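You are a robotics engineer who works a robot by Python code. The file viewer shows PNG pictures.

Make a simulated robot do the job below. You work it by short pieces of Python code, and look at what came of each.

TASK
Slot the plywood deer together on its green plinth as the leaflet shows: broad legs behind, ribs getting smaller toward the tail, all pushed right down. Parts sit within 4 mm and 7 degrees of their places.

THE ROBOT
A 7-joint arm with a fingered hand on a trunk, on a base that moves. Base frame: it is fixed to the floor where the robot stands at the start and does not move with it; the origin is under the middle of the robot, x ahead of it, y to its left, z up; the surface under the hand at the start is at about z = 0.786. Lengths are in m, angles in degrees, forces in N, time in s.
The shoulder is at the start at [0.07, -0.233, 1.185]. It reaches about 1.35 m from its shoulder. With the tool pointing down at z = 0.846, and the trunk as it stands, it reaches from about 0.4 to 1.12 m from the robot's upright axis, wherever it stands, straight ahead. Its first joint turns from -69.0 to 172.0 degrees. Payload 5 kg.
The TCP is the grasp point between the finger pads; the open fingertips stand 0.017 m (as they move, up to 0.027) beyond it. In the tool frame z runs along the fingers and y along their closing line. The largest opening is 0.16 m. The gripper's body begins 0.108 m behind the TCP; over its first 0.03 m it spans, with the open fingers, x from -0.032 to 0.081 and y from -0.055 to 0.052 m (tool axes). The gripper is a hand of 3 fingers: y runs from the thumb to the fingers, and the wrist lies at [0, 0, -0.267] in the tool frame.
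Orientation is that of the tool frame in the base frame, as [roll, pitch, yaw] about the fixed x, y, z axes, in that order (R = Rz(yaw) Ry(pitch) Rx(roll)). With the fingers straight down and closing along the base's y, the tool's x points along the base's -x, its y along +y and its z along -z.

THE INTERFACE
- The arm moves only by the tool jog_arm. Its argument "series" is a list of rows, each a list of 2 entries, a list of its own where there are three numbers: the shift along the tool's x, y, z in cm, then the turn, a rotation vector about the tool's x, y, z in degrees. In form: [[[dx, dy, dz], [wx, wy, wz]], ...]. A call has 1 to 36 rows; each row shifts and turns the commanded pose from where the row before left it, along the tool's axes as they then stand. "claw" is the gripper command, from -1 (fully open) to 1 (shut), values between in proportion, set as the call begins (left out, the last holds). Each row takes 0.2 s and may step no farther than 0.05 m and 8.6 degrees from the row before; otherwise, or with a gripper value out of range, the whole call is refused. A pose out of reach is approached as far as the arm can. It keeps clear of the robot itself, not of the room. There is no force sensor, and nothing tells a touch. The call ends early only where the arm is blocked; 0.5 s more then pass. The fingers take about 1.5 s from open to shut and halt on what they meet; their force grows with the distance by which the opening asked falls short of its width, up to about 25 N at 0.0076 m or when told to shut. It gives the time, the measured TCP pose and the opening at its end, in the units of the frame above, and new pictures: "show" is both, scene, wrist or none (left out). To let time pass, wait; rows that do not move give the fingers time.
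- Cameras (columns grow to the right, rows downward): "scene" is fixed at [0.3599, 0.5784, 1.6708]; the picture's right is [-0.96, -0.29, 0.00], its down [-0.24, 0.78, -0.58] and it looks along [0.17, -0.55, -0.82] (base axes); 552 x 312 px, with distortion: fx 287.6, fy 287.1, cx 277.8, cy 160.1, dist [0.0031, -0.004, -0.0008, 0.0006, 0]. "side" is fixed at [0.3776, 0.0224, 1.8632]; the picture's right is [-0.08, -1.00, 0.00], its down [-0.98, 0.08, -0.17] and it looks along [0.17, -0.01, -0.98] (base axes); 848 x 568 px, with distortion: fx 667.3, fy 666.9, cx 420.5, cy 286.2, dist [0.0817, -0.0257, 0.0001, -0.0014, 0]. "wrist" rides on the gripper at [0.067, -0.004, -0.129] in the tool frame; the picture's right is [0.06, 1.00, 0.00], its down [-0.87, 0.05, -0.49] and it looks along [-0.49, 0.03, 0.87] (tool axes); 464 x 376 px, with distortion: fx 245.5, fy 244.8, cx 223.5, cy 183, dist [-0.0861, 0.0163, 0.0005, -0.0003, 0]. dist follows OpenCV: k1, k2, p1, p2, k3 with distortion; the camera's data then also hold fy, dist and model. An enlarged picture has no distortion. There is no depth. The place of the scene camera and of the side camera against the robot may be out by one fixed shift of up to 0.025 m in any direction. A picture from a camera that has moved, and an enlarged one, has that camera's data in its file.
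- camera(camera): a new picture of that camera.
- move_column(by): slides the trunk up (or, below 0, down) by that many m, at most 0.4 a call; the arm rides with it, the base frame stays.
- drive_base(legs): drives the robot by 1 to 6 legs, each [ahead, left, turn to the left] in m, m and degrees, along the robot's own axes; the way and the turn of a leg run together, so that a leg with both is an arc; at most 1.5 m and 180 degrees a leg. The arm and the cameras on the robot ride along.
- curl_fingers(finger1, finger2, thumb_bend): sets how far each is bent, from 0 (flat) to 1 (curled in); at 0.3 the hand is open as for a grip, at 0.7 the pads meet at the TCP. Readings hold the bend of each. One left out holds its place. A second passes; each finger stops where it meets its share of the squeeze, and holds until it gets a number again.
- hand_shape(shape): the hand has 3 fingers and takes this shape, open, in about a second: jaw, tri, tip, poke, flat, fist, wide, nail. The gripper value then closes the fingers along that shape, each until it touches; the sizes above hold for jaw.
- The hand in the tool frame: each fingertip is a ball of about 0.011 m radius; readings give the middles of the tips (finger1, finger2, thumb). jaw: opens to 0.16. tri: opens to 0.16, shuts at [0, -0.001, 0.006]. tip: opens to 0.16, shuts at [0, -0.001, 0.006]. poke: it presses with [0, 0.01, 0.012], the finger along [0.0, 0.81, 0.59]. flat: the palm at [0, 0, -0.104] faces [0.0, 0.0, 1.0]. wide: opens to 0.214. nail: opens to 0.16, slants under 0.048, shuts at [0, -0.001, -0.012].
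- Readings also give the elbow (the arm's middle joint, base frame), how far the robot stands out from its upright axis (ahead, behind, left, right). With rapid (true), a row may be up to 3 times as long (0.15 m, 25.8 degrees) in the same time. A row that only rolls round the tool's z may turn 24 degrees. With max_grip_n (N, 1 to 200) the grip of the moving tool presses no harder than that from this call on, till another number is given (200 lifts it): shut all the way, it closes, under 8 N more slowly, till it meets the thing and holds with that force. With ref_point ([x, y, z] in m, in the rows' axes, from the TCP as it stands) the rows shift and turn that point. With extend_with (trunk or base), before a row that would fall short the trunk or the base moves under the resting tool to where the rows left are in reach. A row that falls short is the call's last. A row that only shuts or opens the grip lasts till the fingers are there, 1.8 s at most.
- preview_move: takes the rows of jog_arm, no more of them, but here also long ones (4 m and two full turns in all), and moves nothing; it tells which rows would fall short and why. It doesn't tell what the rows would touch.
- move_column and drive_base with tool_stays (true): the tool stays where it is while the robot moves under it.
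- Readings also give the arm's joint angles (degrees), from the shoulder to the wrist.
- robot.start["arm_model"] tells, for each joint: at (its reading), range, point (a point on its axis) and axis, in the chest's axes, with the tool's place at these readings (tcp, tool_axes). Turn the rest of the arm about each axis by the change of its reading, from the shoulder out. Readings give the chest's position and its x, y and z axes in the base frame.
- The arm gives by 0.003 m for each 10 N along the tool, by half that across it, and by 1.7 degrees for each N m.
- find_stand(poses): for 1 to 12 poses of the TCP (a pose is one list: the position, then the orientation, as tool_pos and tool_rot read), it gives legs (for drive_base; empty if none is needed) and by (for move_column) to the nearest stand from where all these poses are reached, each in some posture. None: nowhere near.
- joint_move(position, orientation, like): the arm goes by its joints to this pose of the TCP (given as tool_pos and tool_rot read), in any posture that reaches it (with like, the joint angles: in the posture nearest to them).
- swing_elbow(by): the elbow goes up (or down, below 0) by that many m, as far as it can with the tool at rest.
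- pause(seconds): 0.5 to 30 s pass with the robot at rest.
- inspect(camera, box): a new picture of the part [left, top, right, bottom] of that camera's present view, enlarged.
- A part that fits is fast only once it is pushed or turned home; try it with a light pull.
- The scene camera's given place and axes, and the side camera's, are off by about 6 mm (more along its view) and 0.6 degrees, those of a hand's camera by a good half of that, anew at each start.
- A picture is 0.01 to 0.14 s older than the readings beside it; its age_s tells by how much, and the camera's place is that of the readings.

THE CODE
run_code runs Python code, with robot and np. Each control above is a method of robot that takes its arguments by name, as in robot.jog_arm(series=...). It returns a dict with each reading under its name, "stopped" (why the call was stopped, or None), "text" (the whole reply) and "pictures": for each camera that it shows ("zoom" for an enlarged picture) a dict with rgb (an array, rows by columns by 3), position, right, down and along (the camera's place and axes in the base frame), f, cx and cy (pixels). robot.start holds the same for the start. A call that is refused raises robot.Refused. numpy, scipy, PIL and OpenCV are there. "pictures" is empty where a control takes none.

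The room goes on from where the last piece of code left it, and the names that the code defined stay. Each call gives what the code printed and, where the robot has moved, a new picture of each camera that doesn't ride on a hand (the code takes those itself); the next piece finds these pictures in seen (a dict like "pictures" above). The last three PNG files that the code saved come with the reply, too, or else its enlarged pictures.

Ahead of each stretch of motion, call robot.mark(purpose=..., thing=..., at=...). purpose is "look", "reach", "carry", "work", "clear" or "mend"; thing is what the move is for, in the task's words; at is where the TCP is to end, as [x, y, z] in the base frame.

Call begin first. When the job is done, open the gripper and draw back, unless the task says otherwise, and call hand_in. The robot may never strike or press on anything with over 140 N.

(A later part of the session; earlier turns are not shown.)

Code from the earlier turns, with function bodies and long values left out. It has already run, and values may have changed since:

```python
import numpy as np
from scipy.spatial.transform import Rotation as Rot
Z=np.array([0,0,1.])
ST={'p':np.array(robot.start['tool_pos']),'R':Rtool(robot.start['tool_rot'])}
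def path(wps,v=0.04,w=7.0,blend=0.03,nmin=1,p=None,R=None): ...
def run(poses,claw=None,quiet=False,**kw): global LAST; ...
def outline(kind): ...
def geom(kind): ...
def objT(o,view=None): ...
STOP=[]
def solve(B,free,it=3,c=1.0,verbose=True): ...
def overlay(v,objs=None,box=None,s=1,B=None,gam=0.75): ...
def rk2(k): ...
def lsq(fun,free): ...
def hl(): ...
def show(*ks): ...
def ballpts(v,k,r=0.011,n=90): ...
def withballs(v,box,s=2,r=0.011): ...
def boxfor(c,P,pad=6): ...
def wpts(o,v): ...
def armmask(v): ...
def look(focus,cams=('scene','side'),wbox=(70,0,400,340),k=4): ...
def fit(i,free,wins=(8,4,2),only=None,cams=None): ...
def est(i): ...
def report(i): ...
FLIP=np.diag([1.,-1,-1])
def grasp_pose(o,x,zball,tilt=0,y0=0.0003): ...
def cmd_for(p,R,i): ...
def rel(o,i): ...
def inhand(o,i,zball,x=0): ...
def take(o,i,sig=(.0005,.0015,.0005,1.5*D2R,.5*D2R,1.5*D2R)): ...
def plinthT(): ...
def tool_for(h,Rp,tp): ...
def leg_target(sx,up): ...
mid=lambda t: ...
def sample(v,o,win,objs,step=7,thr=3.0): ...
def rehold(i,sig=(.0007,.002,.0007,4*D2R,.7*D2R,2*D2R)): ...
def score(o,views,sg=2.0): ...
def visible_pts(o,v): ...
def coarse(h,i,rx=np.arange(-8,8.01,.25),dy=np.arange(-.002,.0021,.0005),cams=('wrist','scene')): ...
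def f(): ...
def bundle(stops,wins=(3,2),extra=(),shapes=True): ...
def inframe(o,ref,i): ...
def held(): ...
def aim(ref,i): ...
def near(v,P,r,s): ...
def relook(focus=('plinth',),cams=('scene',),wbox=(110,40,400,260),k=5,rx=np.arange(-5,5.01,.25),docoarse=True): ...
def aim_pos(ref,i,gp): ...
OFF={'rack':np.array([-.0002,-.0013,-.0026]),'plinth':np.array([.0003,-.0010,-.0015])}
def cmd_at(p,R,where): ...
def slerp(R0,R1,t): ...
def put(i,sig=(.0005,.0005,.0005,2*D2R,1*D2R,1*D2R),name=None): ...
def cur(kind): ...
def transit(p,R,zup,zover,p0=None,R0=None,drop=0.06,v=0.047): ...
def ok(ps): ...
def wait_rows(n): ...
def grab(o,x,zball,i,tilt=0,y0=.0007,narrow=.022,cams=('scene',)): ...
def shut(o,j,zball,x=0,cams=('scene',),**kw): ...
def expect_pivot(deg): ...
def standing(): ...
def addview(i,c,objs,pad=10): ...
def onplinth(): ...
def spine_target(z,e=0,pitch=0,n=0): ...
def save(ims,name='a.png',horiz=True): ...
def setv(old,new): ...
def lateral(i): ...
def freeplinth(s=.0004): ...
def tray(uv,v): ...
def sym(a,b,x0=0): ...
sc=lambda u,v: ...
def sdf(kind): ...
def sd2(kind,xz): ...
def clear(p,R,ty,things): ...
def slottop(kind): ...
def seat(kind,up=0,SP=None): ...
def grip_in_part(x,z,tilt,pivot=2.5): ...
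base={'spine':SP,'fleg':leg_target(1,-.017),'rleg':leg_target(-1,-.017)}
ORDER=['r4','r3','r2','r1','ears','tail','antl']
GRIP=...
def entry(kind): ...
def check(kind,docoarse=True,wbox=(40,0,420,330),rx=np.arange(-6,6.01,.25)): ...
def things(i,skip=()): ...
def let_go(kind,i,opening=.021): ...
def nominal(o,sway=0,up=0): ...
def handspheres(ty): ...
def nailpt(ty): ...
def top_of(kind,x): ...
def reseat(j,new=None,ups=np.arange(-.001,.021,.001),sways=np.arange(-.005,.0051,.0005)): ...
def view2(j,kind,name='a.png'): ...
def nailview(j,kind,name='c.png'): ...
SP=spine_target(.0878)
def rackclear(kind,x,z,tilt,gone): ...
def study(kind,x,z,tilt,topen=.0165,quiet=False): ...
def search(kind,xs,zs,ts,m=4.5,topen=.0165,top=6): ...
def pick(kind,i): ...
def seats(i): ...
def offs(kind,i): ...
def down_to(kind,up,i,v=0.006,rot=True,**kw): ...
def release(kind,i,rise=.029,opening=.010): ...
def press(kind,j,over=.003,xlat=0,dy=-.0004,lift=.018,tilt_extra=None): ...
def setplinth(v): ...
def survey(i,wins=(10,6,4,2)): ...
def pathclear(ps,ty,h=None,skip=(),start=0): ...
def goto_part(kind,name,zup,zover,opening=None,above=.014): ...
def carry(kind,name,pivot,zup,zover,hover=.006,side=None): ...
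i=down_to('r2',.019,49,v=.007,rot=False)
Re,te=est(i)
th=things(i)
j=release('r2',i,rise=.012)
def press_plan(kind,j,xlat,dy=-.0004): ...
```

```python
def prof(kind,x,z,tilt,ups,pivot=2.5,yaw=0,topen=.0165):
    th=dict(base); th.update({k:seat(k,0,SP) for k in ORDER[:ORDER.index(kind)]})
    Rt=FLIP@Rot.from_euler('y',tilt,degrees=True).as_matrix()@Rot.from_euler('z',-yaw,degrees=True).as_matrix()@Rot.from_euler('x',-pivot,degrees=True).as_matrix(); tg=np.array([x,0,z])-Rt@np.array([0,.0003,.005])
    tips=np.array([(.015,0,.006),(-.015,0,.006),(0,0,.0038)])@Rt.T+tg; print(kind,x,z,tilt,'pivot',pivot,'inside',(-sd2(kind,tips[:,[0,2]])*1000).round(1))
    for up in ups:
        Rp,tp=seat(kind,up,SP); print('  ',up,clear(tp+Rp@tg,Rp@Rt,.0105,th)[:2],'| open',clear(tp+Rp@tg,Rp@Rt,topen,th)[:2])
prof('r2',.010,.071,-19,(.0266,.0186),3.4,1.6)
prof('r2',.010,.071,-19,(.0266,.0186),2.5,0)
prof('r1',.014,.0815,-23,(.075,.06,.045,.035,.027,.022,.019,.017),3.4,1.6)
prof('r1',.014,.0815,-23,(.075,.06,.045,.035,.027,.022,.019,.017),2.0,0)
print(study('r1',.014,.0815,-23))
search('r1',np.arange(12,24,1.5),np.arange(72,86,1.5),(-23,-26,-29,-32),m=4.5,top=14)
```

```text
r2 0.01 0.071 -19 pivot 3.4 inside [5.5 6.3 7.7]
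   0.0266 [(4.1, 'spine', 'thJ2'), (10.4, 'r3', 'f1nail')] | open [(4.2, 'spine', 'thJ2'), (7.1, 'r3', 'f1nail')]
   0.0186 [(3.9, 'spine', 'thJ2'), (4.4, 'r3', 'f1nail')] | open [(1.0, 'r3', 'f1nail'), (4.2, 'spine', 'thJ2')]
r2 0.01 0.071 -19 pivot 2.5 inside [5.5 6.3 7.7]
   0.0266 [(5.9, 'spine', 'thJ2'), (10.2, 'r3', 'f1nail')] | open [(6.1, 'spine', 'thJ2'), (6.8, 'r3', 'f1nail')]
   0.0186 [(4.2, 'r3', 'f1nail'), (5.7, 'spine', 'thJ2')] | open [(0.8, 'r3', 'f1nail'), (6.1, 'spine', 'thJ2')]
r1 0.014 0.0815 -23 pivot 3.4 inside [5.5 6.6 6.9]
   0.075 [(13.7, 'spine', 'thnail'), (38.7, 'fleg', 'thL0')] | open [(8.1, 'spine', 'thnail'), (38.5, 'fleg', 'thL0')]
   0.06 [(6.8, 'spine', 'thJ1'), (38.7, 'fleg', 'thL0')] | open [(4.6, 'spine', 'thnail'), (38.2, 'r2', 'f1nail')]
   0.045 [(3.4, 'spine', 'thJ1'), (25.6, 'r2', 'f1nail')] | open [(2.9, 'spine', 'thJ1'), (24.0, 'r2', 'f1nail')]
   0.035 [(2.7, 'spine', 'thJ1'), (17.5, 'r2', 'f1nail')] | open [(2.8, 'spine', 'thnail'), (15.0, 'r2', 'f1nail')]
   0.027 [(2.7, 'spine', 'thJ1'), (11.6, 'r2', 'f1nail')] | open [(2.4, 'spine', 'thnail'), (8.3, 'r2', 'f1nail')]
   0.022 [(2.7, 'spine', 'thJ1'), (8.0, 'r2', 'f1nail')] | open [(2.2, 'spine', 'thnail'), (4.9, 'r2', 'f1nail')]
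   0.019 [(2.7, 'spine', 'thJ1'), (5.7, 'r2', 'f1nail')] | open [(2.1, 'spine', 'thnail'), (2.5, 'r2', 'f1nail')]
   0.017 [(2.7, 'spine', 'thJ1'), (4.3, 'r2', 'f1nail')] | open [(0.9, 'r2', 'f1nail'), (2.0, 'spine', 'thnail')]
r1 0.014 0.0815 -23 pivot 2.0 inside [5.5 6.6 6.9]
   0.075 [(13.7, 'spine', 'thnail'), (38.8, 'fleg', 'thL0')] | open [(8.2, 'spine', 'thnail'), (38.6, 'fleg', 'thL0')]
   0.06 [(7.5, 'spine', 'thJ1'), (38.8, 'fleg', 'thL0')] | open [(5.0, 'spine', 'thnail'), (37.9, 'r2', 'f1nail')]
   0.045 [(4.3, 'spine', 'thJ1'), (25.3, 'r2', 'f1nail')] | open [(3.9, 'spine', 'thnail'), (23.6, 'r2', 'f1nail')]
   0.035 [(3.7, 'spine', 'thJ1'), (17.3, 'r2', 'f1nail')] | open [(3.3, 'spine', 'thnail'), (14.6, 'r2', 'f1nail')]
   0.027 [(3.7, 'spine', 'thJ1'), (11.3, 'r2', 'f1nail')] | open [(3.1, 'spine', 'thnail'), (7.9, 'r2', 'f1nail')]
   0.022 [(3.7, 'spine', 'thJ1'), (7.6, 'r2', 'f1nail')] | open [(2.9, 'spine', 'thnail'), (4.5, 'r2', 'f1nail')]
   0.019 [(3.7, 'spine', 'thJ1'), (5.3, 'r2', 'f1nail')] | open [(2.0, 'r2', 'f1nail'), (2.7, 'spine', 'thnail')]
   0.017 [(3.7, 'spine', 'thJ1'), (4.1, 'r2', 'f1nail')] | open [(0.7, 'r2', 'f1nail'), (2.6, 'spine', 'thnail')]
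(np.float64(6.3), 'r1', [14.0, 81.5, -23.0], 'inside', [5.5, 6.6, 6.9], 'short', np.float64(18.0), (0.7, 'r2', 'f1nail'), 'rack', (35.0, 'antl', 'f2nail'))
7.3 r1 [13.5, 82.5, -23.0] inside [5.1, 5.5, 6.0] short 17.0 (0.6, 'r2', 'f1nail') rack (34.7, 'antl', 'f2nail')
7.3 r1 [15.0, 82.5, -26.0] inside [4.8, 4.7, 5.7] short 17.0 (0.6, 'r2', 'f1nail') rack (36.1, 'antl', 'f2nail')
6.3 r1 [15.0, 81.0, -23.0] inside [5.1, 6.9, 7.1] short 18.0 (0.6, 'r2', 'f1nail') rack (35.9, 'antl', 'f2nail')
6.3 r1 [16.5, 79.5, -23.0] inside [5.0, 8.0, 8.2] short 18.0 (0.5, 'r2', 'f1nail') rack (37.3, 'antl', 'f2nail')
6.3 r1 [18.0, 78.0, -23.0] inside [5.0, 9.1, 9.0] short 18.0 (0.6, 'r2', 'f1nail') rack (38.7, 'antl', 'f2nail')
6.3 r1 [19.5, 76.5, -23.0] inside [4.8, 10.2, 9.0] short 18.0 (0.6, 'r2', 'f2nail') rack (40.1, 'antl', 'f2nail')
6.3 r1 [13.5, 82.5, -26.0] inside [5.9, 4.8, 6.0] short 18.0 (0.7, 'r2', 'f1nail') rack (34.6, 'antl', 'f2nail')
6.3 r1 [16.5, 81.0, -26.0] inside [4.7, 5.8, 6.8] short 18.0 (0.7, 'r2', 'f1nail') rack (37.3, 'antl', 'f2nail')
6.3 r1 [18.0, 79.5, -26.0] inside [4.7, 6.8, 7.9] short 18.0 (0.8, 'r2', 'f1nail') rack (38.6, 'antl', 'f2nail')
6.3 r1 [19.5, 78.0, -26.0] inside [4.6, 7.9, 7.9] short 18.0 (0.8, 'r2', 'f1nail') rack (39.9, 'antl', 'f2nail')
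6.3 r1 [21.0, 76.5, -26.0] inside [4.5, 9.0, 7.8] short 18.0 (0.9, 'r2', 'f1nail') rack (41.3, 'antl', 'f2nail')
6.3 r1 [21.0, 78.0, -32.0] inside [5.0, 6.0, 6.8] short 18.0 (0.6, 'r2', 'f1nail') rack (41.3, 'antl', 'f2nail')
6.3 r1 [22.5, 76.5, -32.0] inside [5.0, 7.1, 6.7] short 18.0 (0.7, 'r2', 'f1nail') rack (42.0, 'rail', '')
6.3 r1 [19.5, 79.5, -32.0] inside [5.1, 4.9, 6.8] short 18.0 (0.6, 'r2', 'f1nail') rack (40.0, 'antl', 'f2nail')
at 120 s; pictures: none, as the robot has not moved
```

```python
for g in ((.016,.080,-23),(.017,.079,-23),(.018,.078,-24),(.017,.080,-25)):
    prof('r1',*g,(.06,.045,.027,.019,.017),3.4,1.6)
```

```text
r1 0.016 0.08 -23 pivot 3.4 inside [5.  7.6 7.8]
   0.06 [(7.3, 'spine', 'thJ1'), (38.3, 'r2', 'f1nail')] | open [(5.7, 'spine', 'thnail'), (37.3, 'r2', 'f1nail')]
   0.045 [(5.1, 'spine', 'thJ1'), (24.9, 'r2', 'f1nail')] | open [(4.9, 'spine', 'thnail'), (23.3, 'r2', 'f1nail')]
   0.027 [(4.7, 'spine', 'thJ1'), (11.1, 'r2', 'f1nail')] | open [(4.2, 'spine', 'thnail'), (7.8, 'r2', 'f1nail')]
   0.019 [(4.7, 'spine', 'thJ1'), (5.3, 'r2', 'f1nail')] | open [(2.0, 'r2', 'f1nail'), (3.7, 'spine', 'thnail')]
   0.017 [(4.2, 'r2', 'f1nail'), (4.7, 'spine', 'thJ1')] | open [(0.9, 'r2', 'f1nail'), (3.0, 'spine', 'thnail')]
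r1 0.017 0.079 -23 pivot 3.4 inside [5.  8.4 8.6]
   0.06 [(7.8, 'spine', 'thJ1'), (37.6, 'r2', 'f1nail')] | open [(6.4, 'spine', 'thnail'), (36.6, 'r2', 'f1nail')]
   0.045 [(6.0, 'spine', 'thJ1'), (24.4, 'r2', 'f1nail')] | open [(5.7, 'spine', 'thnail'), (22.7, 'r2', 'f1nail')]
   0.027 [(5.7, 'spine', 'thJ1'), (10.7, 'r2', 'f1nail')] | open [(5.0, 'spine', 'thnail'), (7.3, 'r2', 'f1nail')]
   0.019 [(5.2, 'r2', 'f1nail'), (5.7, 'spine', 'thJ1')] | open [(2.0, 'r2', 'f1nail'), (4.1, 'spine', 'thnail')]
   0.017 [(4.2, 'r2', 'f1nail'), (5.7, 'spine', 'thJ1')] | open [(1.0, 'r2', 'f1nail'), (3.5, 'spine', 'thnail')]
r1 0.018 0.078 -24 pivot 3.4 inside [5.2 8.8 9. ]
   0.06 [(8.6, 'spine', 'thJ1'), (36.6, 'r2', 'f1nail')] | open [(7.1, 'spine', 'thnail'), (35.6, 'r2', 'f1nail')]
   0.045 [(7.1, 'spine', 'thJ1'), (23.7, 'r2', 'f1nail')] | open [(6.5, 'spine', 'thnail'), (21.9, 'r2', 'f1nail')]
   0.027 [(6.9, 'spine', 'thJ1'), (10.1, 'r2', 'f1nail')] | open [(5.7, 'spine', 'thnail'), (6.8, 'r2', 'f1nail')]
   0.019 [(5.0, 'r2', 'f1nail'), (6.9, 'spine', 'thJ1')] | open [(1.9, 'r2', 'f1nail'), (4.5, 'spine', 'thnail')]
   0.017 [(4.1, 'r2', 'f1nail'), (6.9, 'spine', 'thJ1')] | open [(0.8, 'r2', 'f1nail'), (4.0, 'spine', 'thnail')]
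r1 0.017 0.08 -25 pivot 3.4 inside [4.8 6.9 7.6]
   0.06 [(8.5, 'spine', 'thJ1'), (37.9, 'r2', 'f1nail')] | open [(6.4, 'spine', 'thnail'), (36.9, 'r2', 'f1nail')]
   0.045 [(6.5, 'spine', 'thJ1'), (24.7, 'r2', 'f1nail')] | open [(5.6, 'spine', 'thnail'), (23.0, 'r2', 'f1nail')]
   0.027 [(6.2, 'spine', 'thJ1'), (11.1, 'r2', 'f1nail')] | open [(4.8, 'spine', 'thnail'), (7.7, 'r2', 'f1nail')]
   0.019 [(5.4, 'r2', 'f1nail'), (6.2, 'spine', 'thJ1')] | open [(2.2, 'r2', 'f1nail'), (4.3, 'spine', 'thnail')]
   0.017 [(4.3, 'r2', 'f1nail'), (6.2, 'spine', 'thJ1')] | open [(1.0, 'r2', 'f1nail'), (3.6, 'spine', 'thnail')]
at 120 s; pictures: none, as the robot has not moved
```

```python
GRIP['r1']=(.017,.079,-24)
i=goto_part('r1','largest rib',zup=1.05,zover=0.99,opening=.03)
v=STOP[i]['views']; print([a['cam'] for a in v])
view2(i,'r1') if False else None
```

```text
clearance [(12.4, 'r1', 'f1L0tip', 17), (17.6, 'r2', 'thnail', 0), (20.9, 'spine', 'thL1', 0), (37.2, 'antl', 'cam', 12)]
[[ 0.693  0.69   0.683  0.676  0.669  0.662  0.655  0.648  0.641  0.635  0.628  0.621  0.614  0.607  0.601  0.6    0.6    0.6  ]
 [ 0.329  0.306  0.261  0.216  0.172  0.127  0.082  0.037 -0.007 -0.052 -0.097 -0.142 -0.186 -0.231 -0.27  -0.279 -0.279 -0.279]
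 [ 1.016  1.039  1.042  1.039  1.034  1.03   1.026  1.021  1.017  1.012  1.008  1.004  0.999  0.995  0.975  0.931  0.901  0.886]]
t 124.8 rows 18 pos [0.5996, -0.2776, 0.8857] err mm [-0.1  1.5  0.1] rot err [ 0.35 -0.16  0.13] grip 0.0317 stopped None
  q [38.4, 114.6, -96.4, 77.0, -23.3, 50.9, -57.3] elbow [0.2449, -0.192, 1.487] tips [[0.0154, 0.0252, 0.0059], [-0.0149, 0.0257, 0.0064], [0.0, -0.0266, 0.0048]]
cam in tool [ 0.0672 -0.0052 -0.1294] [-29.4212   0.0439  86.5327] (1463, 1431, 3) 969.3
n 1250 median px 0.28 in 1px 0.86
stop 53 est [ 0.5997 -0.2782  0.8856] | cmd-est [-0.04 -0.85  0.03] [-0.39  0.24 -0.06] | read-est [-0.1   0.63  0.1 ] [-0.04  0.08  0.08] | cam-est [ 0.99  0.13 -0.29] [-0.03  0.08  0.01]
r1 grip point in tool mm [ 6.79  0.79 17.43] foot [23.98  0.98 96.39] rot [-0.14 24.43  0.09]
['wrist', 'scene']
at 125 s; pictures: scene, side, 1435_zoom.png, 1436_zoom.png, 1437_zoom.png
```

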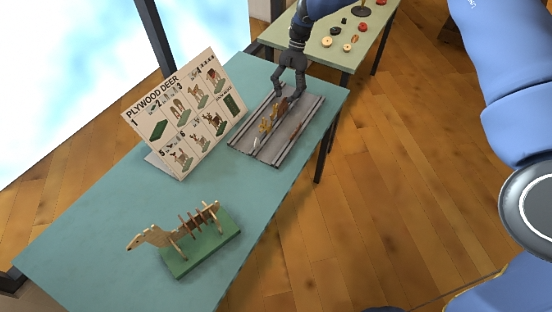

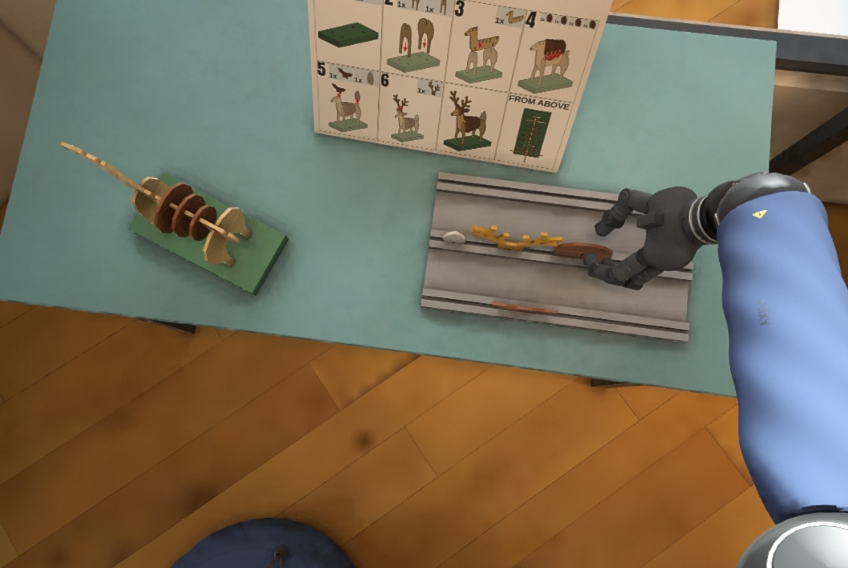

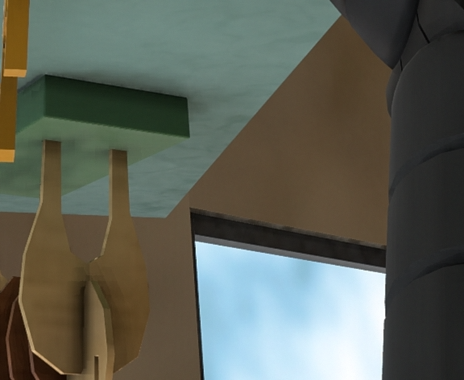

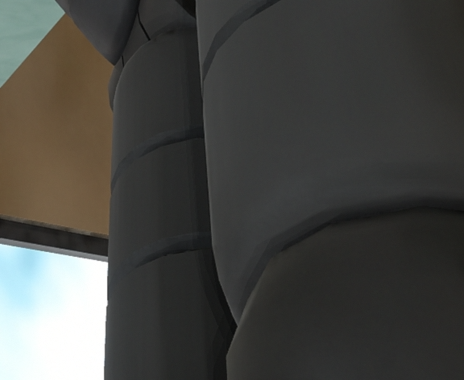

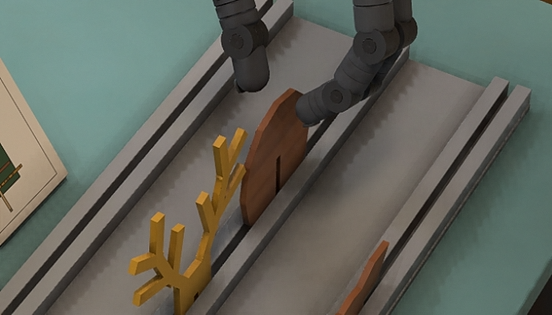

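```python
a,b=survey(i); seats(i)
R1,t1=objT('r1'); Ra,ta=objT('antl')
print('r1 in antl frame',(Ra.T@(t1-ta)*1000).round(1))
for nm in ('r1','antl'):
    g=geom(nm); print(nm,type(g),[np.shape(x) for x in g])
v=STOP[i]['views']; save([near(v[0],t1+Z*.06,(420,420),1.0),near(v[1],t1+Z*.06,(130,130),3.2)])
```

```text
n 1894 median px 0.21 in 1px 0.93
plinth residual px [0.53 0.44]
   fleg@p11 [ 61.84   0.48 -17.14] [ -0.03   0.14 -89.95]
   rleg@p19 [-62.17   0.37 -17.2 ] [ -0.02   0.09 -90.  ]
   r2@p50 [11.66  0.53 77.21] [ -0.27   0.44 -90.15]
   r3@p42 [-12.1    0.63  83.03] [  0.1    0.55 -90.1 ]
   r4@p33 [-35.89   0.39  88.56] [  0.15   0.53 -90.02]
   spine@p26 [-0.17  0.11 87.84] [  -0.03   -0.07 -179.98]
r2@p50 off its target: mm [-0.4  -0.16  0.49] deg [-0.2   0.41 -0.17]
r3@p42 off its target: mm [-0.52  0.08  0.58] deg [ 0.17  0.52 -0.13]
r4@p33 off its target: mm [-0.29  0.28  1.08] deg [ 0.22  0.5  -0.04]
r1 in antl frame [113.   -0.2   0.3]
r1 <class 'tuple'> [(36, 3), (53, 2)]
antl <class 'tuple'> [(88, 3), (130, 2)]
at 125 s; pictures: a.png
```

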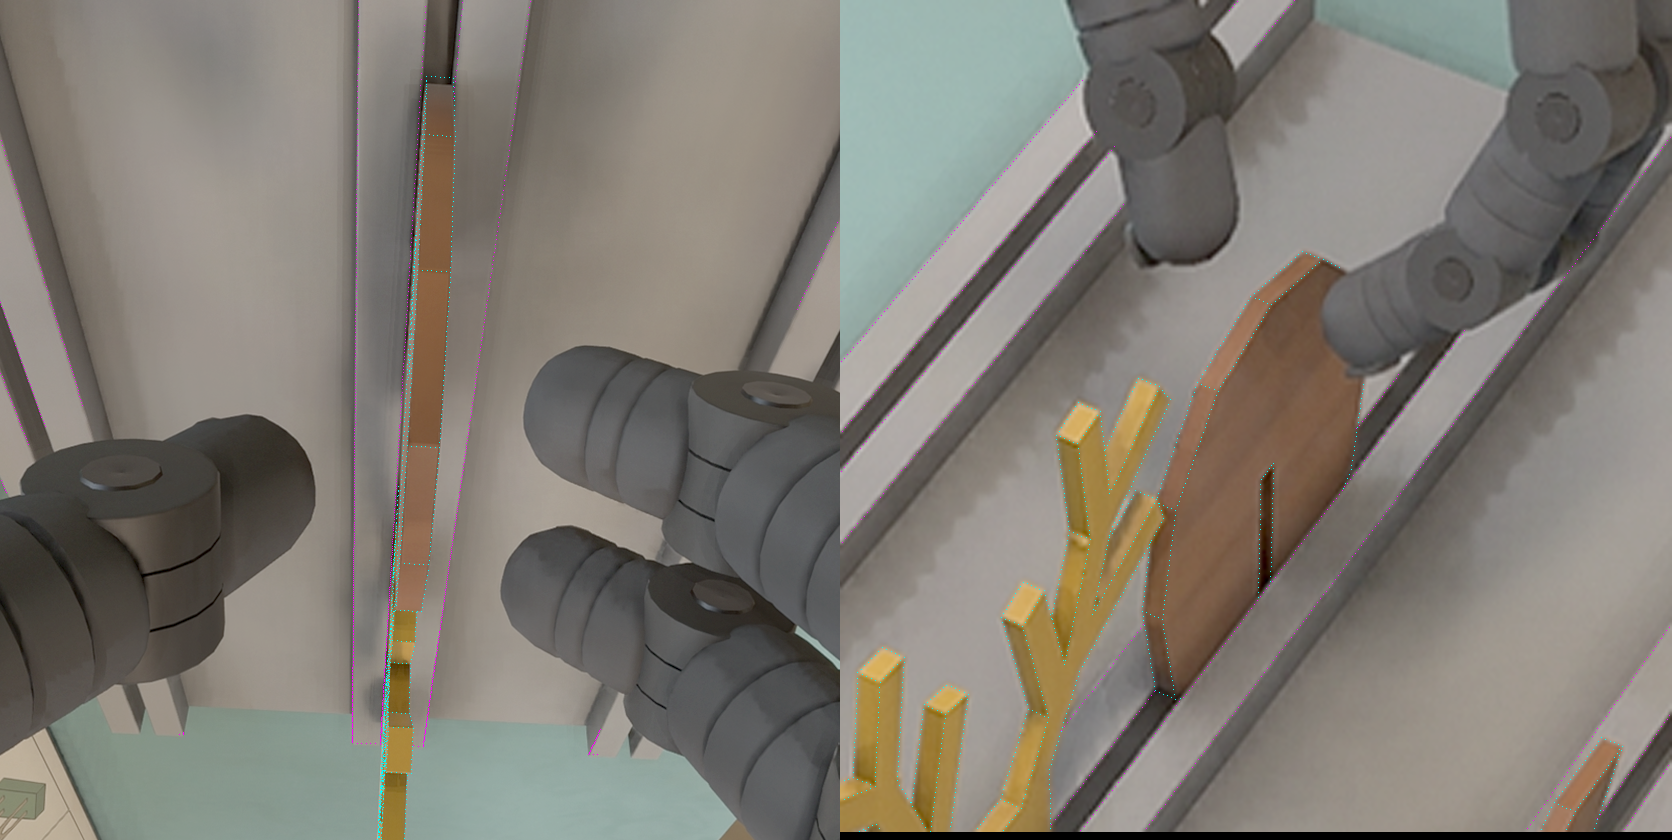

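```python
print('half widths',np.abs(outline('r1')[:,0]).max(),np.abs(outline('antl')[:,0]).max()); print((outline('antl')*1000).round(1).tolist()); print((outline('r1')*1000).round(1).tolist())
k,h=pick('r1',i)
v=STOP[k]['views']; save([near(v[0],est(k)[1],(330,420),1.0),near(v[1],est(k)[1],(130,130),3.2)])
```

```text
half widths 0.045858627330680884 0.07011386659533907
[[0.0, 39.6], [8.3, 39.4], [20.1, 55.3], [10.6, 90.6], [19.1, 92.8], [26.8, 64.8], [37.5, 91.1], [33.0, 121.3], [41.8, 122.5], [45.5, 97.0], [65.5, 109.6], [70.1, 102.1], [45.6, 86.4], [38.2, 69.1], [64.6, 79.0], [67.7, 70.9], [32.7, 57.4], [20.0, 40.1], [20.0, -2.5], [4.2, -2.5], [2.8, -0.5], [3.0, 15.6], [0.0, 15.6], [-3.0, 15.6], [-2.8, -0.5], [-4.2, -2.5], [-20.0, -2.5], [-20.0, 40.1], [-32.7, 57.4], [-67.7, 70.9], [-64.6, 79.0], [-38.2, 69.1], [-45.6, 86.4], [-70.1, 102.1], [-65.5, 109.6], [-45.5, 97.0], [-41.8, 122.5], [-33.0, 121.3], [-37.5, 91.1], [-26.8, 64.8], [-19.1, 92.8], [-10.6, 90.6], [-20.1, 55.3], [-8.3, 39.4]]
[[0.0, 93.1], [22.7, 87.6], [40.3, 68.7], [45.9, 41.6], [40.0, 12.0], [22.5, -2.5], [4.2, -2.5], [2.8, -0.5], [2.9, 45.6], [0.0, 45.6], [-2.9, 45.6], [-2.8, -0.5], [-4.2, -2.5], [-22.5, -2.5], [-40.0, 12.0], [-45.9, 41.6], [-40.3, 68.7], [-22.7, 87.6]]
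t 125.7 rows 2 pos [0.5995, -0.2795, 0.8725] err mm [0.6 0.7 0. ] rot err [ 0.31 -0.49  0.21] grip 0.0234 stopped None
cam in tool [ 0.0673 -0.0032 -0.1293] [-29.4381   0.      86.5194] (1408, 1255, 3) 970.1
n 1464 median px 0.33 in 1px 0.83
stop 54 est [ 0.5992 -0.2795  0.8728] | cmd-est [-0.29 -0.76 -0.34] [-0.34  0.68 -0.14] | read-est [ 0.29 -0.02 -0.3 ] [-0.04  0.19  0.07] | cam-est [-0.52 -0.09 -0.86] [-0.02  0.14 -0.  ]
r1 grip point in tool mm [0.11 0.6  6.05] foot [16.91  1.19 85.39] rot [-0.41 24.05  0.17]
t 127.1 rows 1 pos [0.5993, -0.2794, 0.8724] err mm [ 0.4  0.8 -0.1] rot err [ 0.33 -0.4   0.25] grip 0.0002 stopped None
  q [38.9, 113.8, -97.6, 76.7, -22.5, 50.1, -57.2] elbow [0.2498, -0.1952, 1.4814] tips [[0.0146, 0.0098, 0.006], [-0.0148, 0.01, 0.006], [0.0001, -0.011, 0.0045]]
cam in tool [ 0.0672 -0.0031 -0.1293] [-29.4152  -0.0384  86.522 ] (1408, 1255, 3) 970.1
coarse turn 0.0 shift -0.5
n 1405 median px 0.28 in 1px 0.89
stop 55 est [ 0.5991 -0.2793  0.8727] | cmd-est [-0.22 -0.91 -0.19] [-0.33  0.6  -0.17] | read-est [ 0.17 -0.07 -0.25] [-0.01  0.2   0.08] | cam-est [-0.68 -0.04 -0.75] [-0.01  0.12 -0.01]
r1@55 grip point in tool mm [0.86 0.18 4.96] foot [16.64  0.43 84.22] rot [-0.19 23.4   0.56]
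at 127 s; pictures: scene, side, a.png
```

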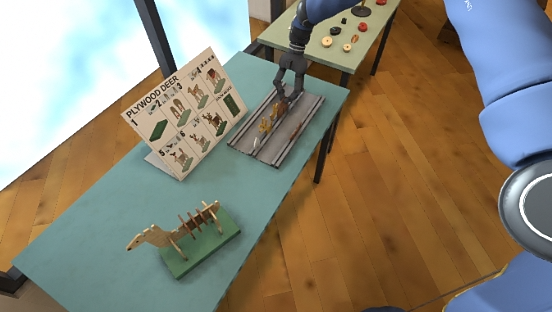

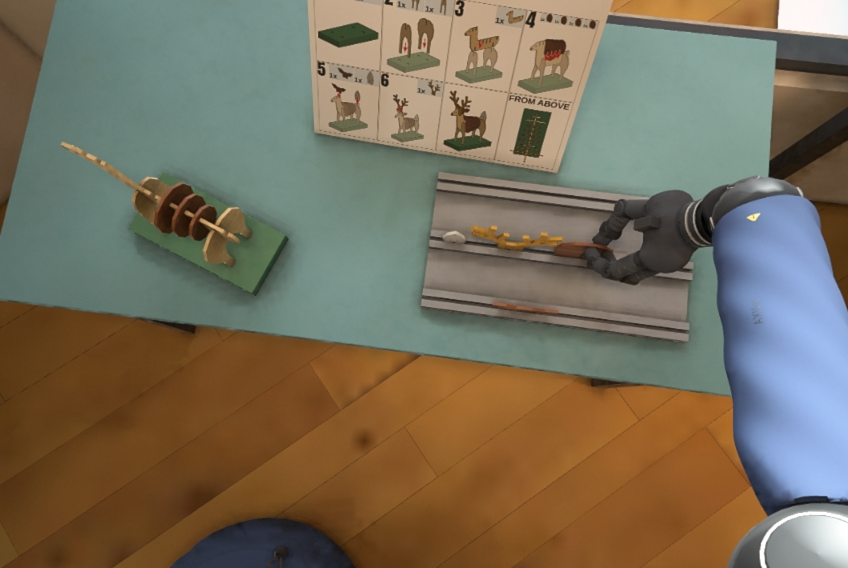

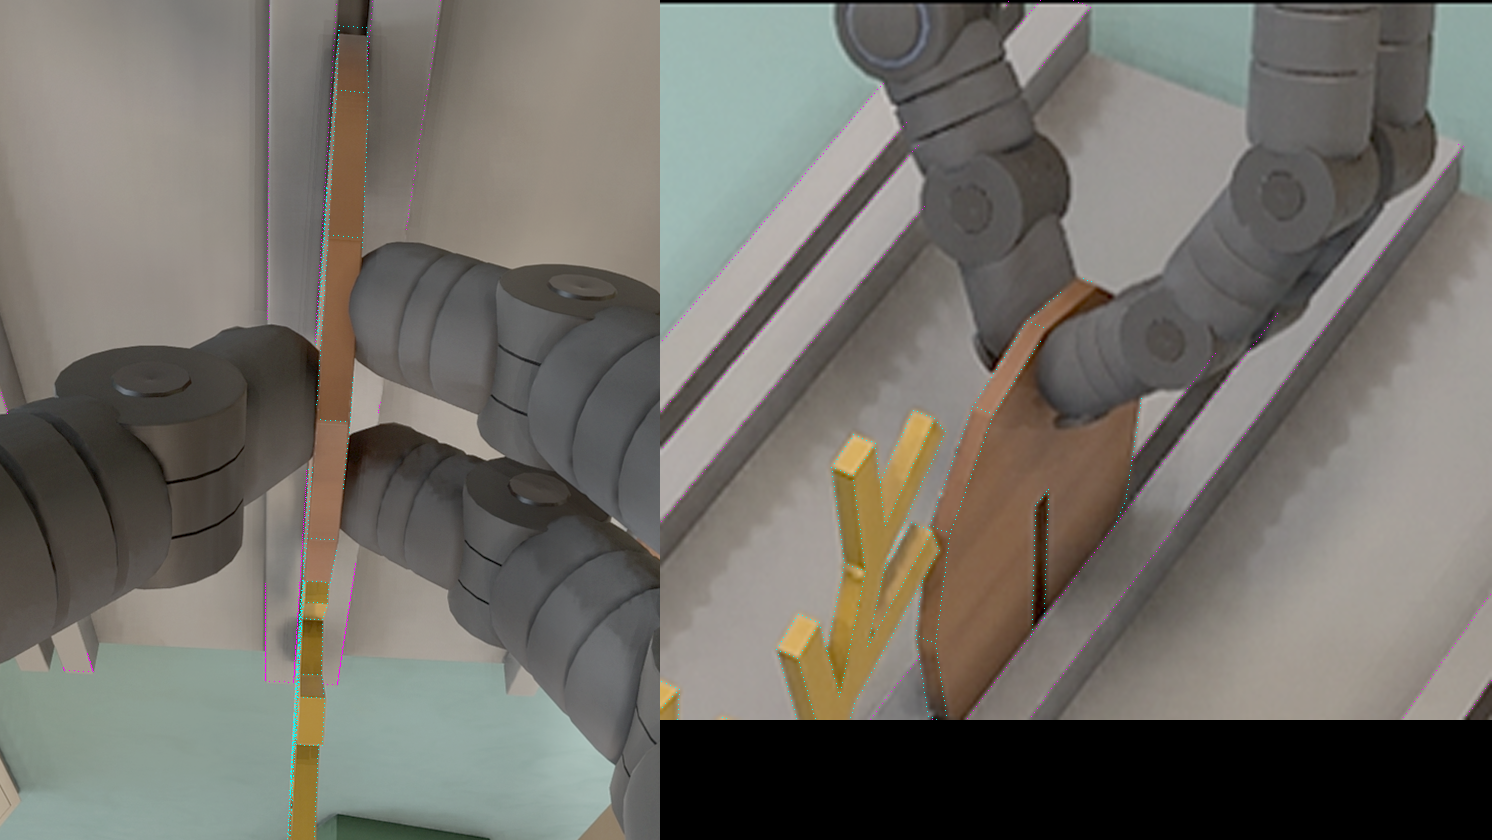

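```python
def carry_plan(kind,h,zup,zover,hover=.006,away=None,v=.046):
    p,R=cmd_at(*tool_for(h,*seat(kind,entry(kind)+hover)),'plinth')
    p0=ST['p']; R0=ST['R']; pre=[]
    if away is not None:
        pre=[(p0+away*.55+Z*.012,R0),(p0+away*.9+Z*.032,R0)]; p0=p0+away+Z*.03
    up=np.r_[p0[:2],zup]; ov=np.r_[p[:2],max(zover,p[2]+.03)]
    ps=pre+path([(up,R0),(up+(ov-up)*.72+Z*.012,slerp(R0,R,.85)),(ov,R),(p,R)],v=v,blend=0.04,**(dict(p=pre[-1][0],R=R0) if pre else {}))
    return ps,p
print(OFF)
h0=held(); Rr,tr=objT(h0,STOP[k]['views'][0]); ax=Rr[:,0]*[1,1,0]; ax/=np.linalg.norm(ax); print(ax)
ps,p=carry_plan('r1',h0,1.04,1.08,away=ax*.02)
print(np.round(np.array([a for a,_ in ps]),3).T); print(pathclear(ps,.0105,h0))
# in-plane gap to the antlers along the lift
Ra,ta=objT('antl'); ol=outline('r1'); ol=np.concatenate([ol+(np.roll(ol,-1,0)-ol)*a for a in np.arange(0,1,.1)]); C0=np.c_[ol[:,0],0*ol[:,0],ol[:,1]]@Rr.T+tr
seq=[ST['p']]+[a for a,_ in ps[:7]]
for a,b in zip(seq[:-1],seq[1:]):
    print([round(float(sd2('antl',((C0+(a+(b-a)*t-ST['p'])-ta)@Ra)[:,[0,2]]).min()*1000),1) for t in (0,.25,.5,.75)])
```

```text
{'rack': array([ 0.0007,  0.0003, -0.0008]), 'plinth': array([-0.0003, -0.0002, -0.0024])}
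[-0.2179 -0.976  -0.    ]
[[ 0.597  0.595  0.595  0.595  0.595  0.6    0.609  0.617  0.626  0.635  0.644  0.652  0.661  0.67   0.679  0.687  0.696  0.705  0.714  0.723  0.726  0.726]
 [-0.291 -0.298 -0.298 -0.299 -0.299 -0.272 -0.229 -0.185 -0.14  -0.096 -0.052 -0.008  0.036  0.08   0.124  0.168  0.212  0.257  0.301  0.345  0.361  0.361]
 [ 0.884  0.904  0.922  0.959  1.004  1.036  1.046  1.05   1.054  1.057  1.061  1.065  1.069  1.073  1.076  1.079  1.08   1.08   1.08   1.077  1.055  1.04 ]]
[(5.5, 'spine', 'held', 21), (5.9, 'antl', 'held', 0), (15.0, 'spine', 'thnail', 21), (17.7, 'r2', 'held', 20)]
[5.9, 8.0, 10.0, 12.0]
[14.1, 14.7, 15.3, 16.2]
[18.5, 19.4, 19.1, 18.3]
[17.3, 16.0, 17.5, 19.3]
[21.1, 23.7, 29.4, 36.0]
[44.3, 46.0, 47.6, 50.5]
[53.1, 50.6, 48.5, 48.0]
at 127 s; pictures: none, as the robot has not moved
```

```python
def carry2(kind,name,pivot,zup,zover,hover=.006,away=None):
    h=expect_pivot(pivot); ps,p=carry_plan(kind,h,zup,zover,hover,away)
    pc=pathclear(ps,.0105,h); print('clearance',pc); assert pc[0][0]>2.5
    print(np.round(np.array([a for a,_ in ps]),3).T); assert ok(ps)
    robot.mark(purpose='carry',thing=name,at=[float(a) for a in p-Z*(entry(kind)+hover-.016)])
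    run(ps); i=check(kind); print('bridge off mm',offs(kind,i)*1000); return i
i=carry2('r1','largest rib',3.0,1.04,1.085,away=ax*.02)
```

```text
clearance [(5.5, 'spine', 'held', 21), (6.0, 'antl', 'held', 0), (15.0, 'spine', 'thnail', 21), (18.9, 'r2', 'held', 20)]
[[ 0.597  0.595  0.595  0.595  0.595  0.6    0.609  0.618  0.626  0.635  0.644  0.653  0.662  0.67   0.679  0.688  0.697  0.706  0.715  0.723  0.726  0.726]
 [-0.291 -0.298 -0.298 -0.299 -0.299 -0.271 -0.228 -0.183 -0.139 -0.095 -0.051 -0.006  0.038  0.082  0.127  0.171  0.215  0.26   0.304  0.348  0.361  0.361]
 [ 0.884  0.904  0.923  0.959  1.004  1.036  1.047  1.051  1.055  1.059  1.063  1.067  1.072  1.076  1.08   1.083  1.084  1.085  1.085  1.08   1.055  1.04 ]]
t 132.7 rows 22 pos [0.7275, 0.3622, 1.0419] err mm [1.6 1.  2.1] rot err [ 0.29 -0.33 -0.25] grip 0.0002 stopped None
  q [-35.8, 137.4, -4.7, 96.5, -30.3, 54.2, -72.5] elbow [0.4883, 0.1522, 1.6472] tips [[0.0146, 0.0098, 0.006], [-0.0148, 0.01, 0.006], [0.0001, -0.011, 0.0045]]
cam in tool [ 0.0671 -0.0041 -0.1297] [-29.5391  -0.0031  86.4393] (1428, 1648, 3) 965.4
n 1090 median px 0.3 in 1px 0.89
coarse turn -0.5 shift 0.0
n 2002 median px 0.27 in 1px 0.93
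stop 56 est [0.7282 0.3615 1.0424] | cmd-est [-2.31 -0.26 -2.57] [-0.39  0.34  0.14] | read-est [-0.71  0.73 -0.48] [-0.11  0.01 -0.11] | cam-est [-0.64  0.76 -0.38] [ 0.02  0.09 -0.11]
r1@56 grip point in tool mm [0.32 0.27 5.62] foot [16.9  -3.06 84.64] rot [ 2.37 23.96  1.26]
r1@56 off its target: mm [ 1.84  1.25 78.48] deg [ 0.12 -0.66 -0.14]
entry at 72.9
bridge off mm [ 1.3152  1.1574 78.4752]
at 133 s; pictures: scene, side, a.png
```

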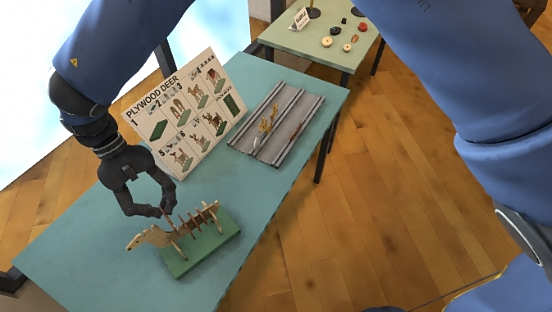

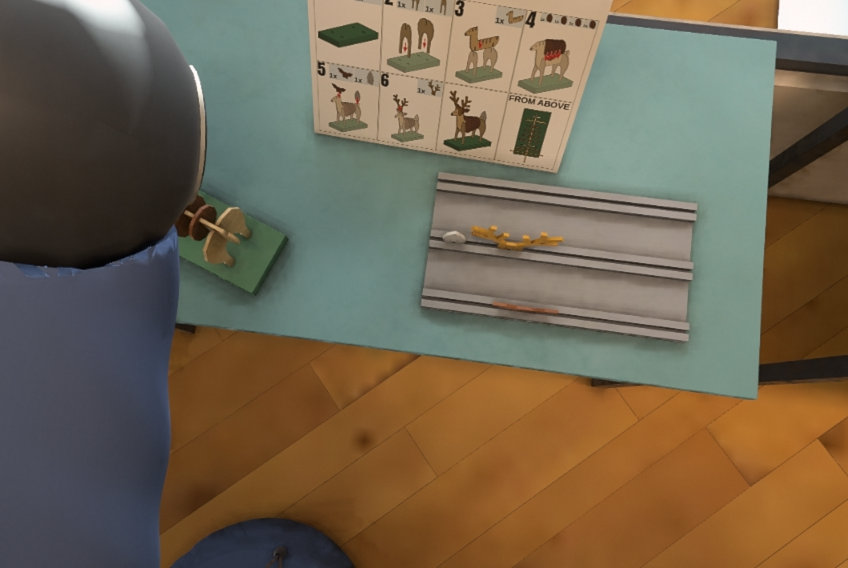

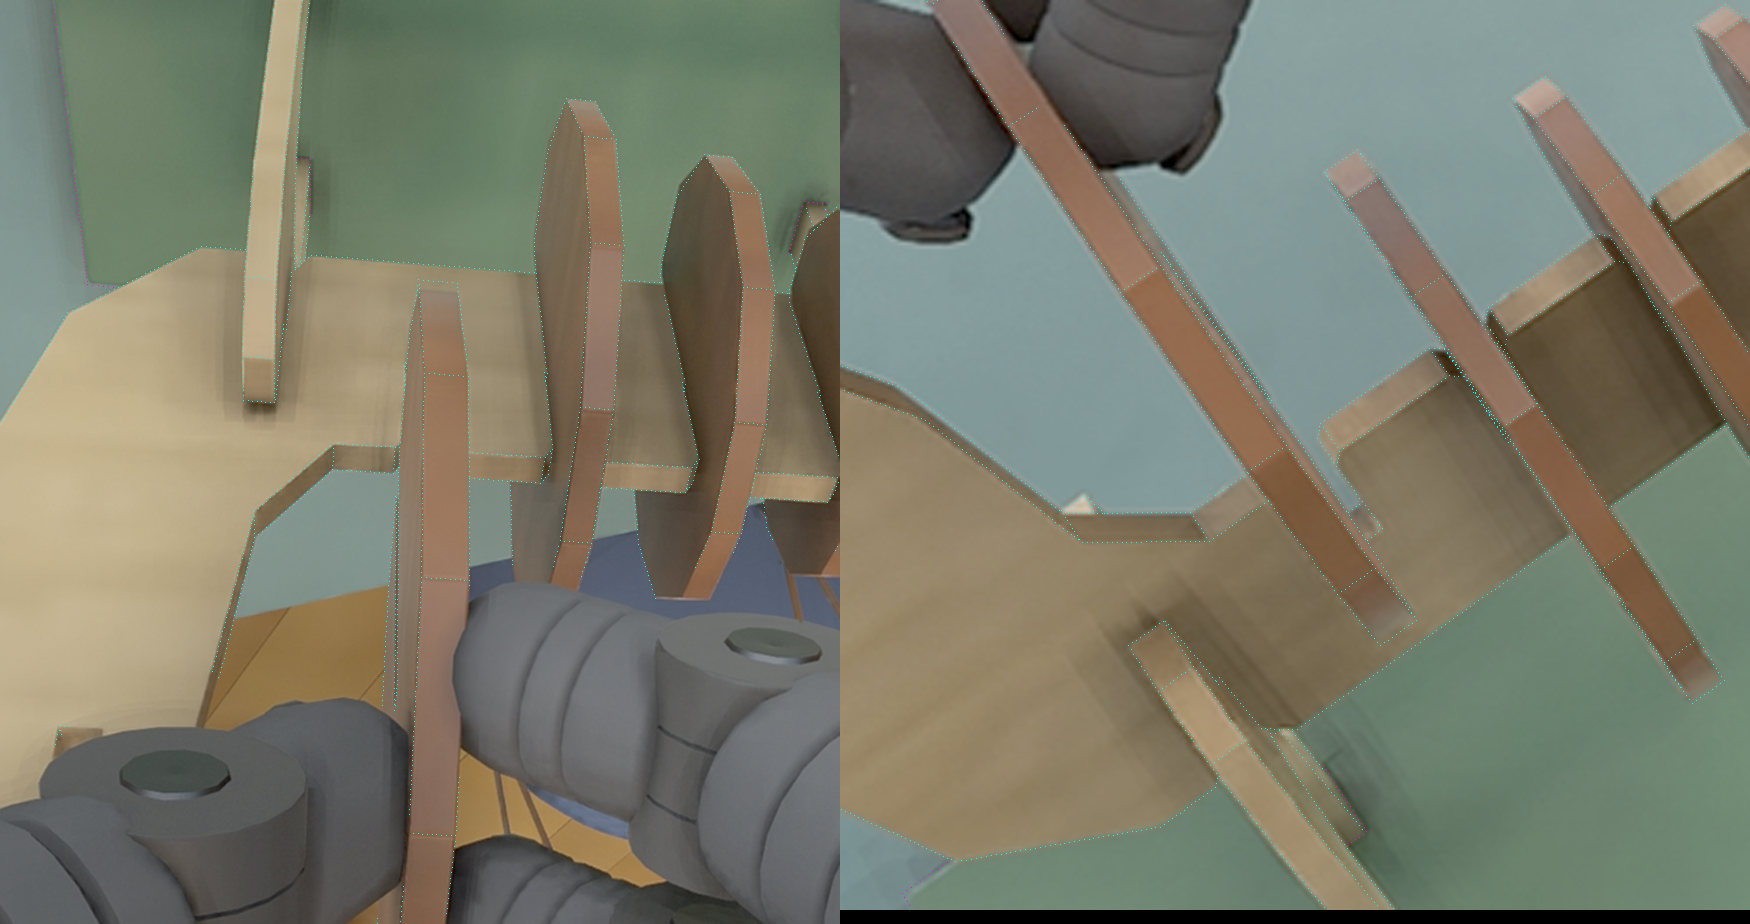

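```python
i=down_to('r1',.069,i,v=.006,rot=True)
```

```text
t 134.3 rows 3 pos [0.7246, 0.3633, 1.033] err mm [-0.   2.5  2.9] rot err [-0.07 -0.42 -0.33] grip 0.0002 stopped None
  q [-36.7, 137.2, -4.4, 96.4, -30.1, 54.1, -72.4] elbow [0.4932, 0.1521, 1.6405] tips [[0.0146, 0.0098, 0.006], [-0.0148, 0.01, 0.006], [0.0001, -0.011, 0.0045]]
cam in tool [ 0.0679 -0.0029 -0.1298] [-29.4292   0.0511  86.4398] (1428, 1648, 3) 965.4
n 1075 median px 0.31 in 1px 0.9
coarse turn 0.0 shift 0.0
n 1977 median px 0.28 in 1px 0.93
stop 57 est [0.7259 0.3612 1.0328] | cmd-est [-1.34 -0.36 -2.64] [-0.01  0.42  0.29] | read-est [-1.34  2.15  0.24] [-0.08 -0.01 -0.04] | cam-est [-1.08  0.52 -0.02] [-0.04 -0.   -0.02]
r1@57 grip point in tool mm [0.34 0.25 5.43] foot [17.38 -3.07 84.35] rot [ 2.37 24.3   1.29]
r1@57 off its target: mm [ 0.07 -0.78 69.05] deg [-0.29 -0.6  -0.16]
entry at 72.9
bridge off mm [-0.4065 -0.5532 69.0467]
[(13.0, 'spine', 'thnail'), (39.1, 'fleg', 'thL0'), (39.9, 'r2', 'f2L0')]
at 134 s; pictures: scene, side, a.png
```

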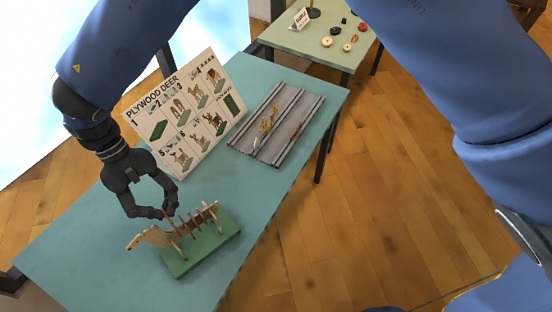

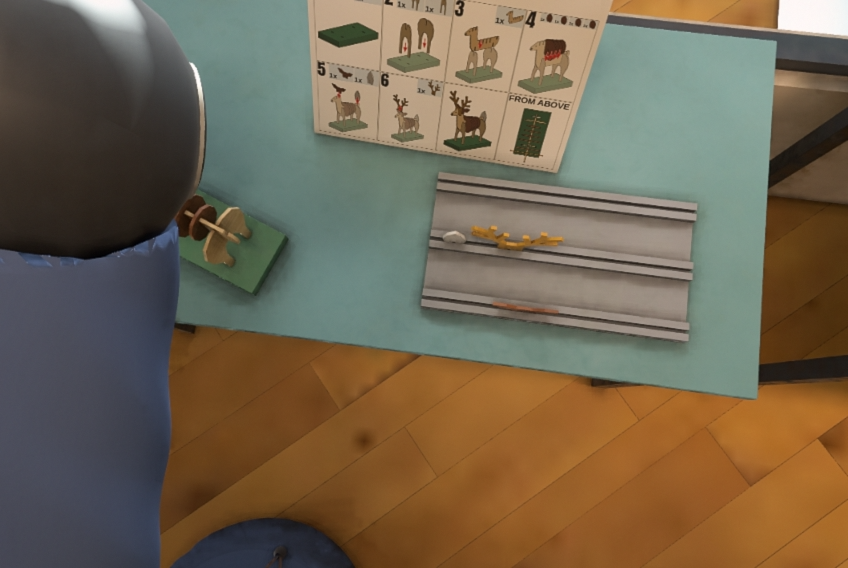

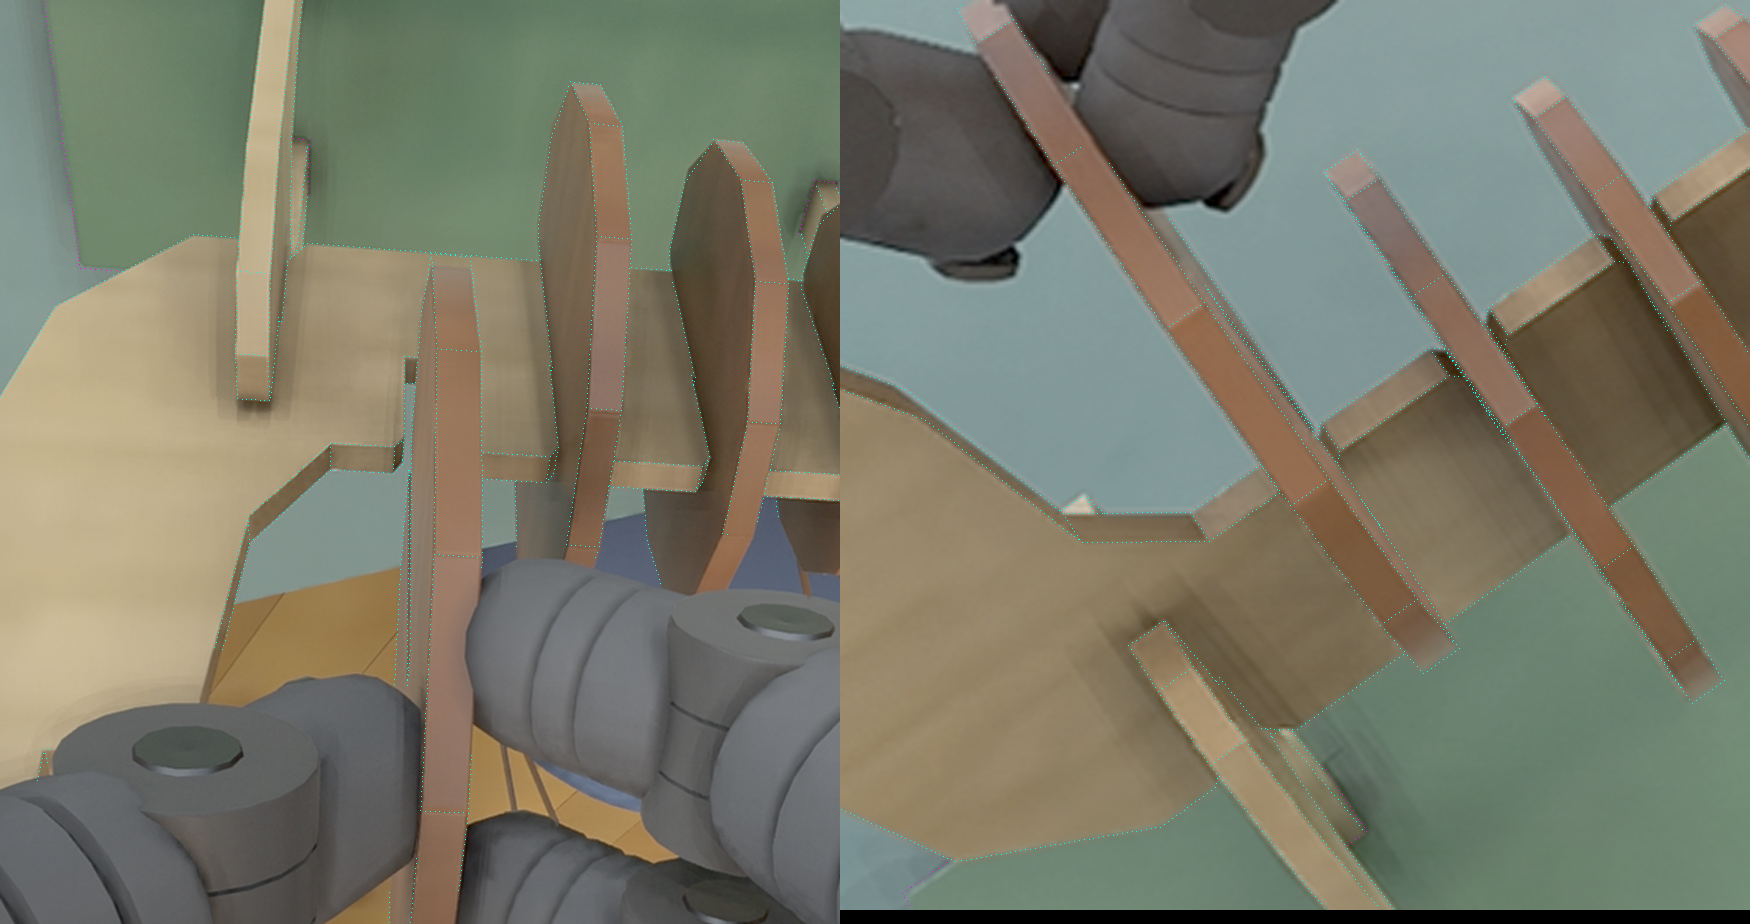

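```python
Re,te=est(i); th=things(i); now=offs('r1',i)[2]
print([(u,clear(te+Z*(u-now),Re,.0105,th)[0]) for u in (.06,.05,.04,.03,.027)])
i=down_to('r1',.027,i,v=.012,rot=False)
```

```text
[(0.06, (8.2, 'spine', 'thJ1')), (0.05, (6.5, 'spine', 'thJ1')), (0.04, (5.7, 'spine', 'thJ1')), (0.03, (5.6, 'spine', 'thJ1')), (0.027, (5.6, 'spine', 'thJ1'))]
t 136.0 rows 7 pos [0.727, 0.3618, 0.9887] err mm [1.8 0.8 0.6] rot err [-0.1  -0.29 -0.29] grip 0.0002 stopped None
  q [-40.7, 136.1, -3.3, 95.7, -28.4, 51.6, -72.2] elbow [0.5072, 0.1554, 1.6132] tips [[0.0146, 0.0098, 0.006], [-0.0148, 0.01, 0.006], [0.0001, -0.011, 0.0045]]
cam in tool [ 0.0655 -0.0026 -0.1299] [-29.4095   0.0687  86.4771] (1428, 1648, 3) 965.4
n 909 median px 0.37 in 1px 0.89
coarse turn -0.25 shift 0.0
n 1772 median px 0.32 in 1px 0.93
stop 58 est [0.7265 0.3608 0.9908] | cmd-est [-1.26  0.22 -2.74] [0.03 0.34 0.29] | read-est [ 0.54  1.01 -2.11] [-0.07  0.05  0.  ] | cam-est [-1.22  0.26 -1.29] [-0.07  0.05 -0.01]
r1@58 grip point in tool mm [0.19 0.25 5.5 ] foot [17.48 -3.01 84.37] rot [ 2.33 24.48  1.11]
r1@58 off its target: mm [ 0.73 -0.92 27.07] deg [-0.36 -0.73  0.03]
entry at 72.9
bridge off mm [ 0.1506 -0.6357 27.0642]
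[(6.3, 'spine', 'thJ1'), (10.3, 'r2', 'f1nail'), (29.8, 'fleg', 'thnail')]
at 136 s; pictures: scene, side, a.png
```

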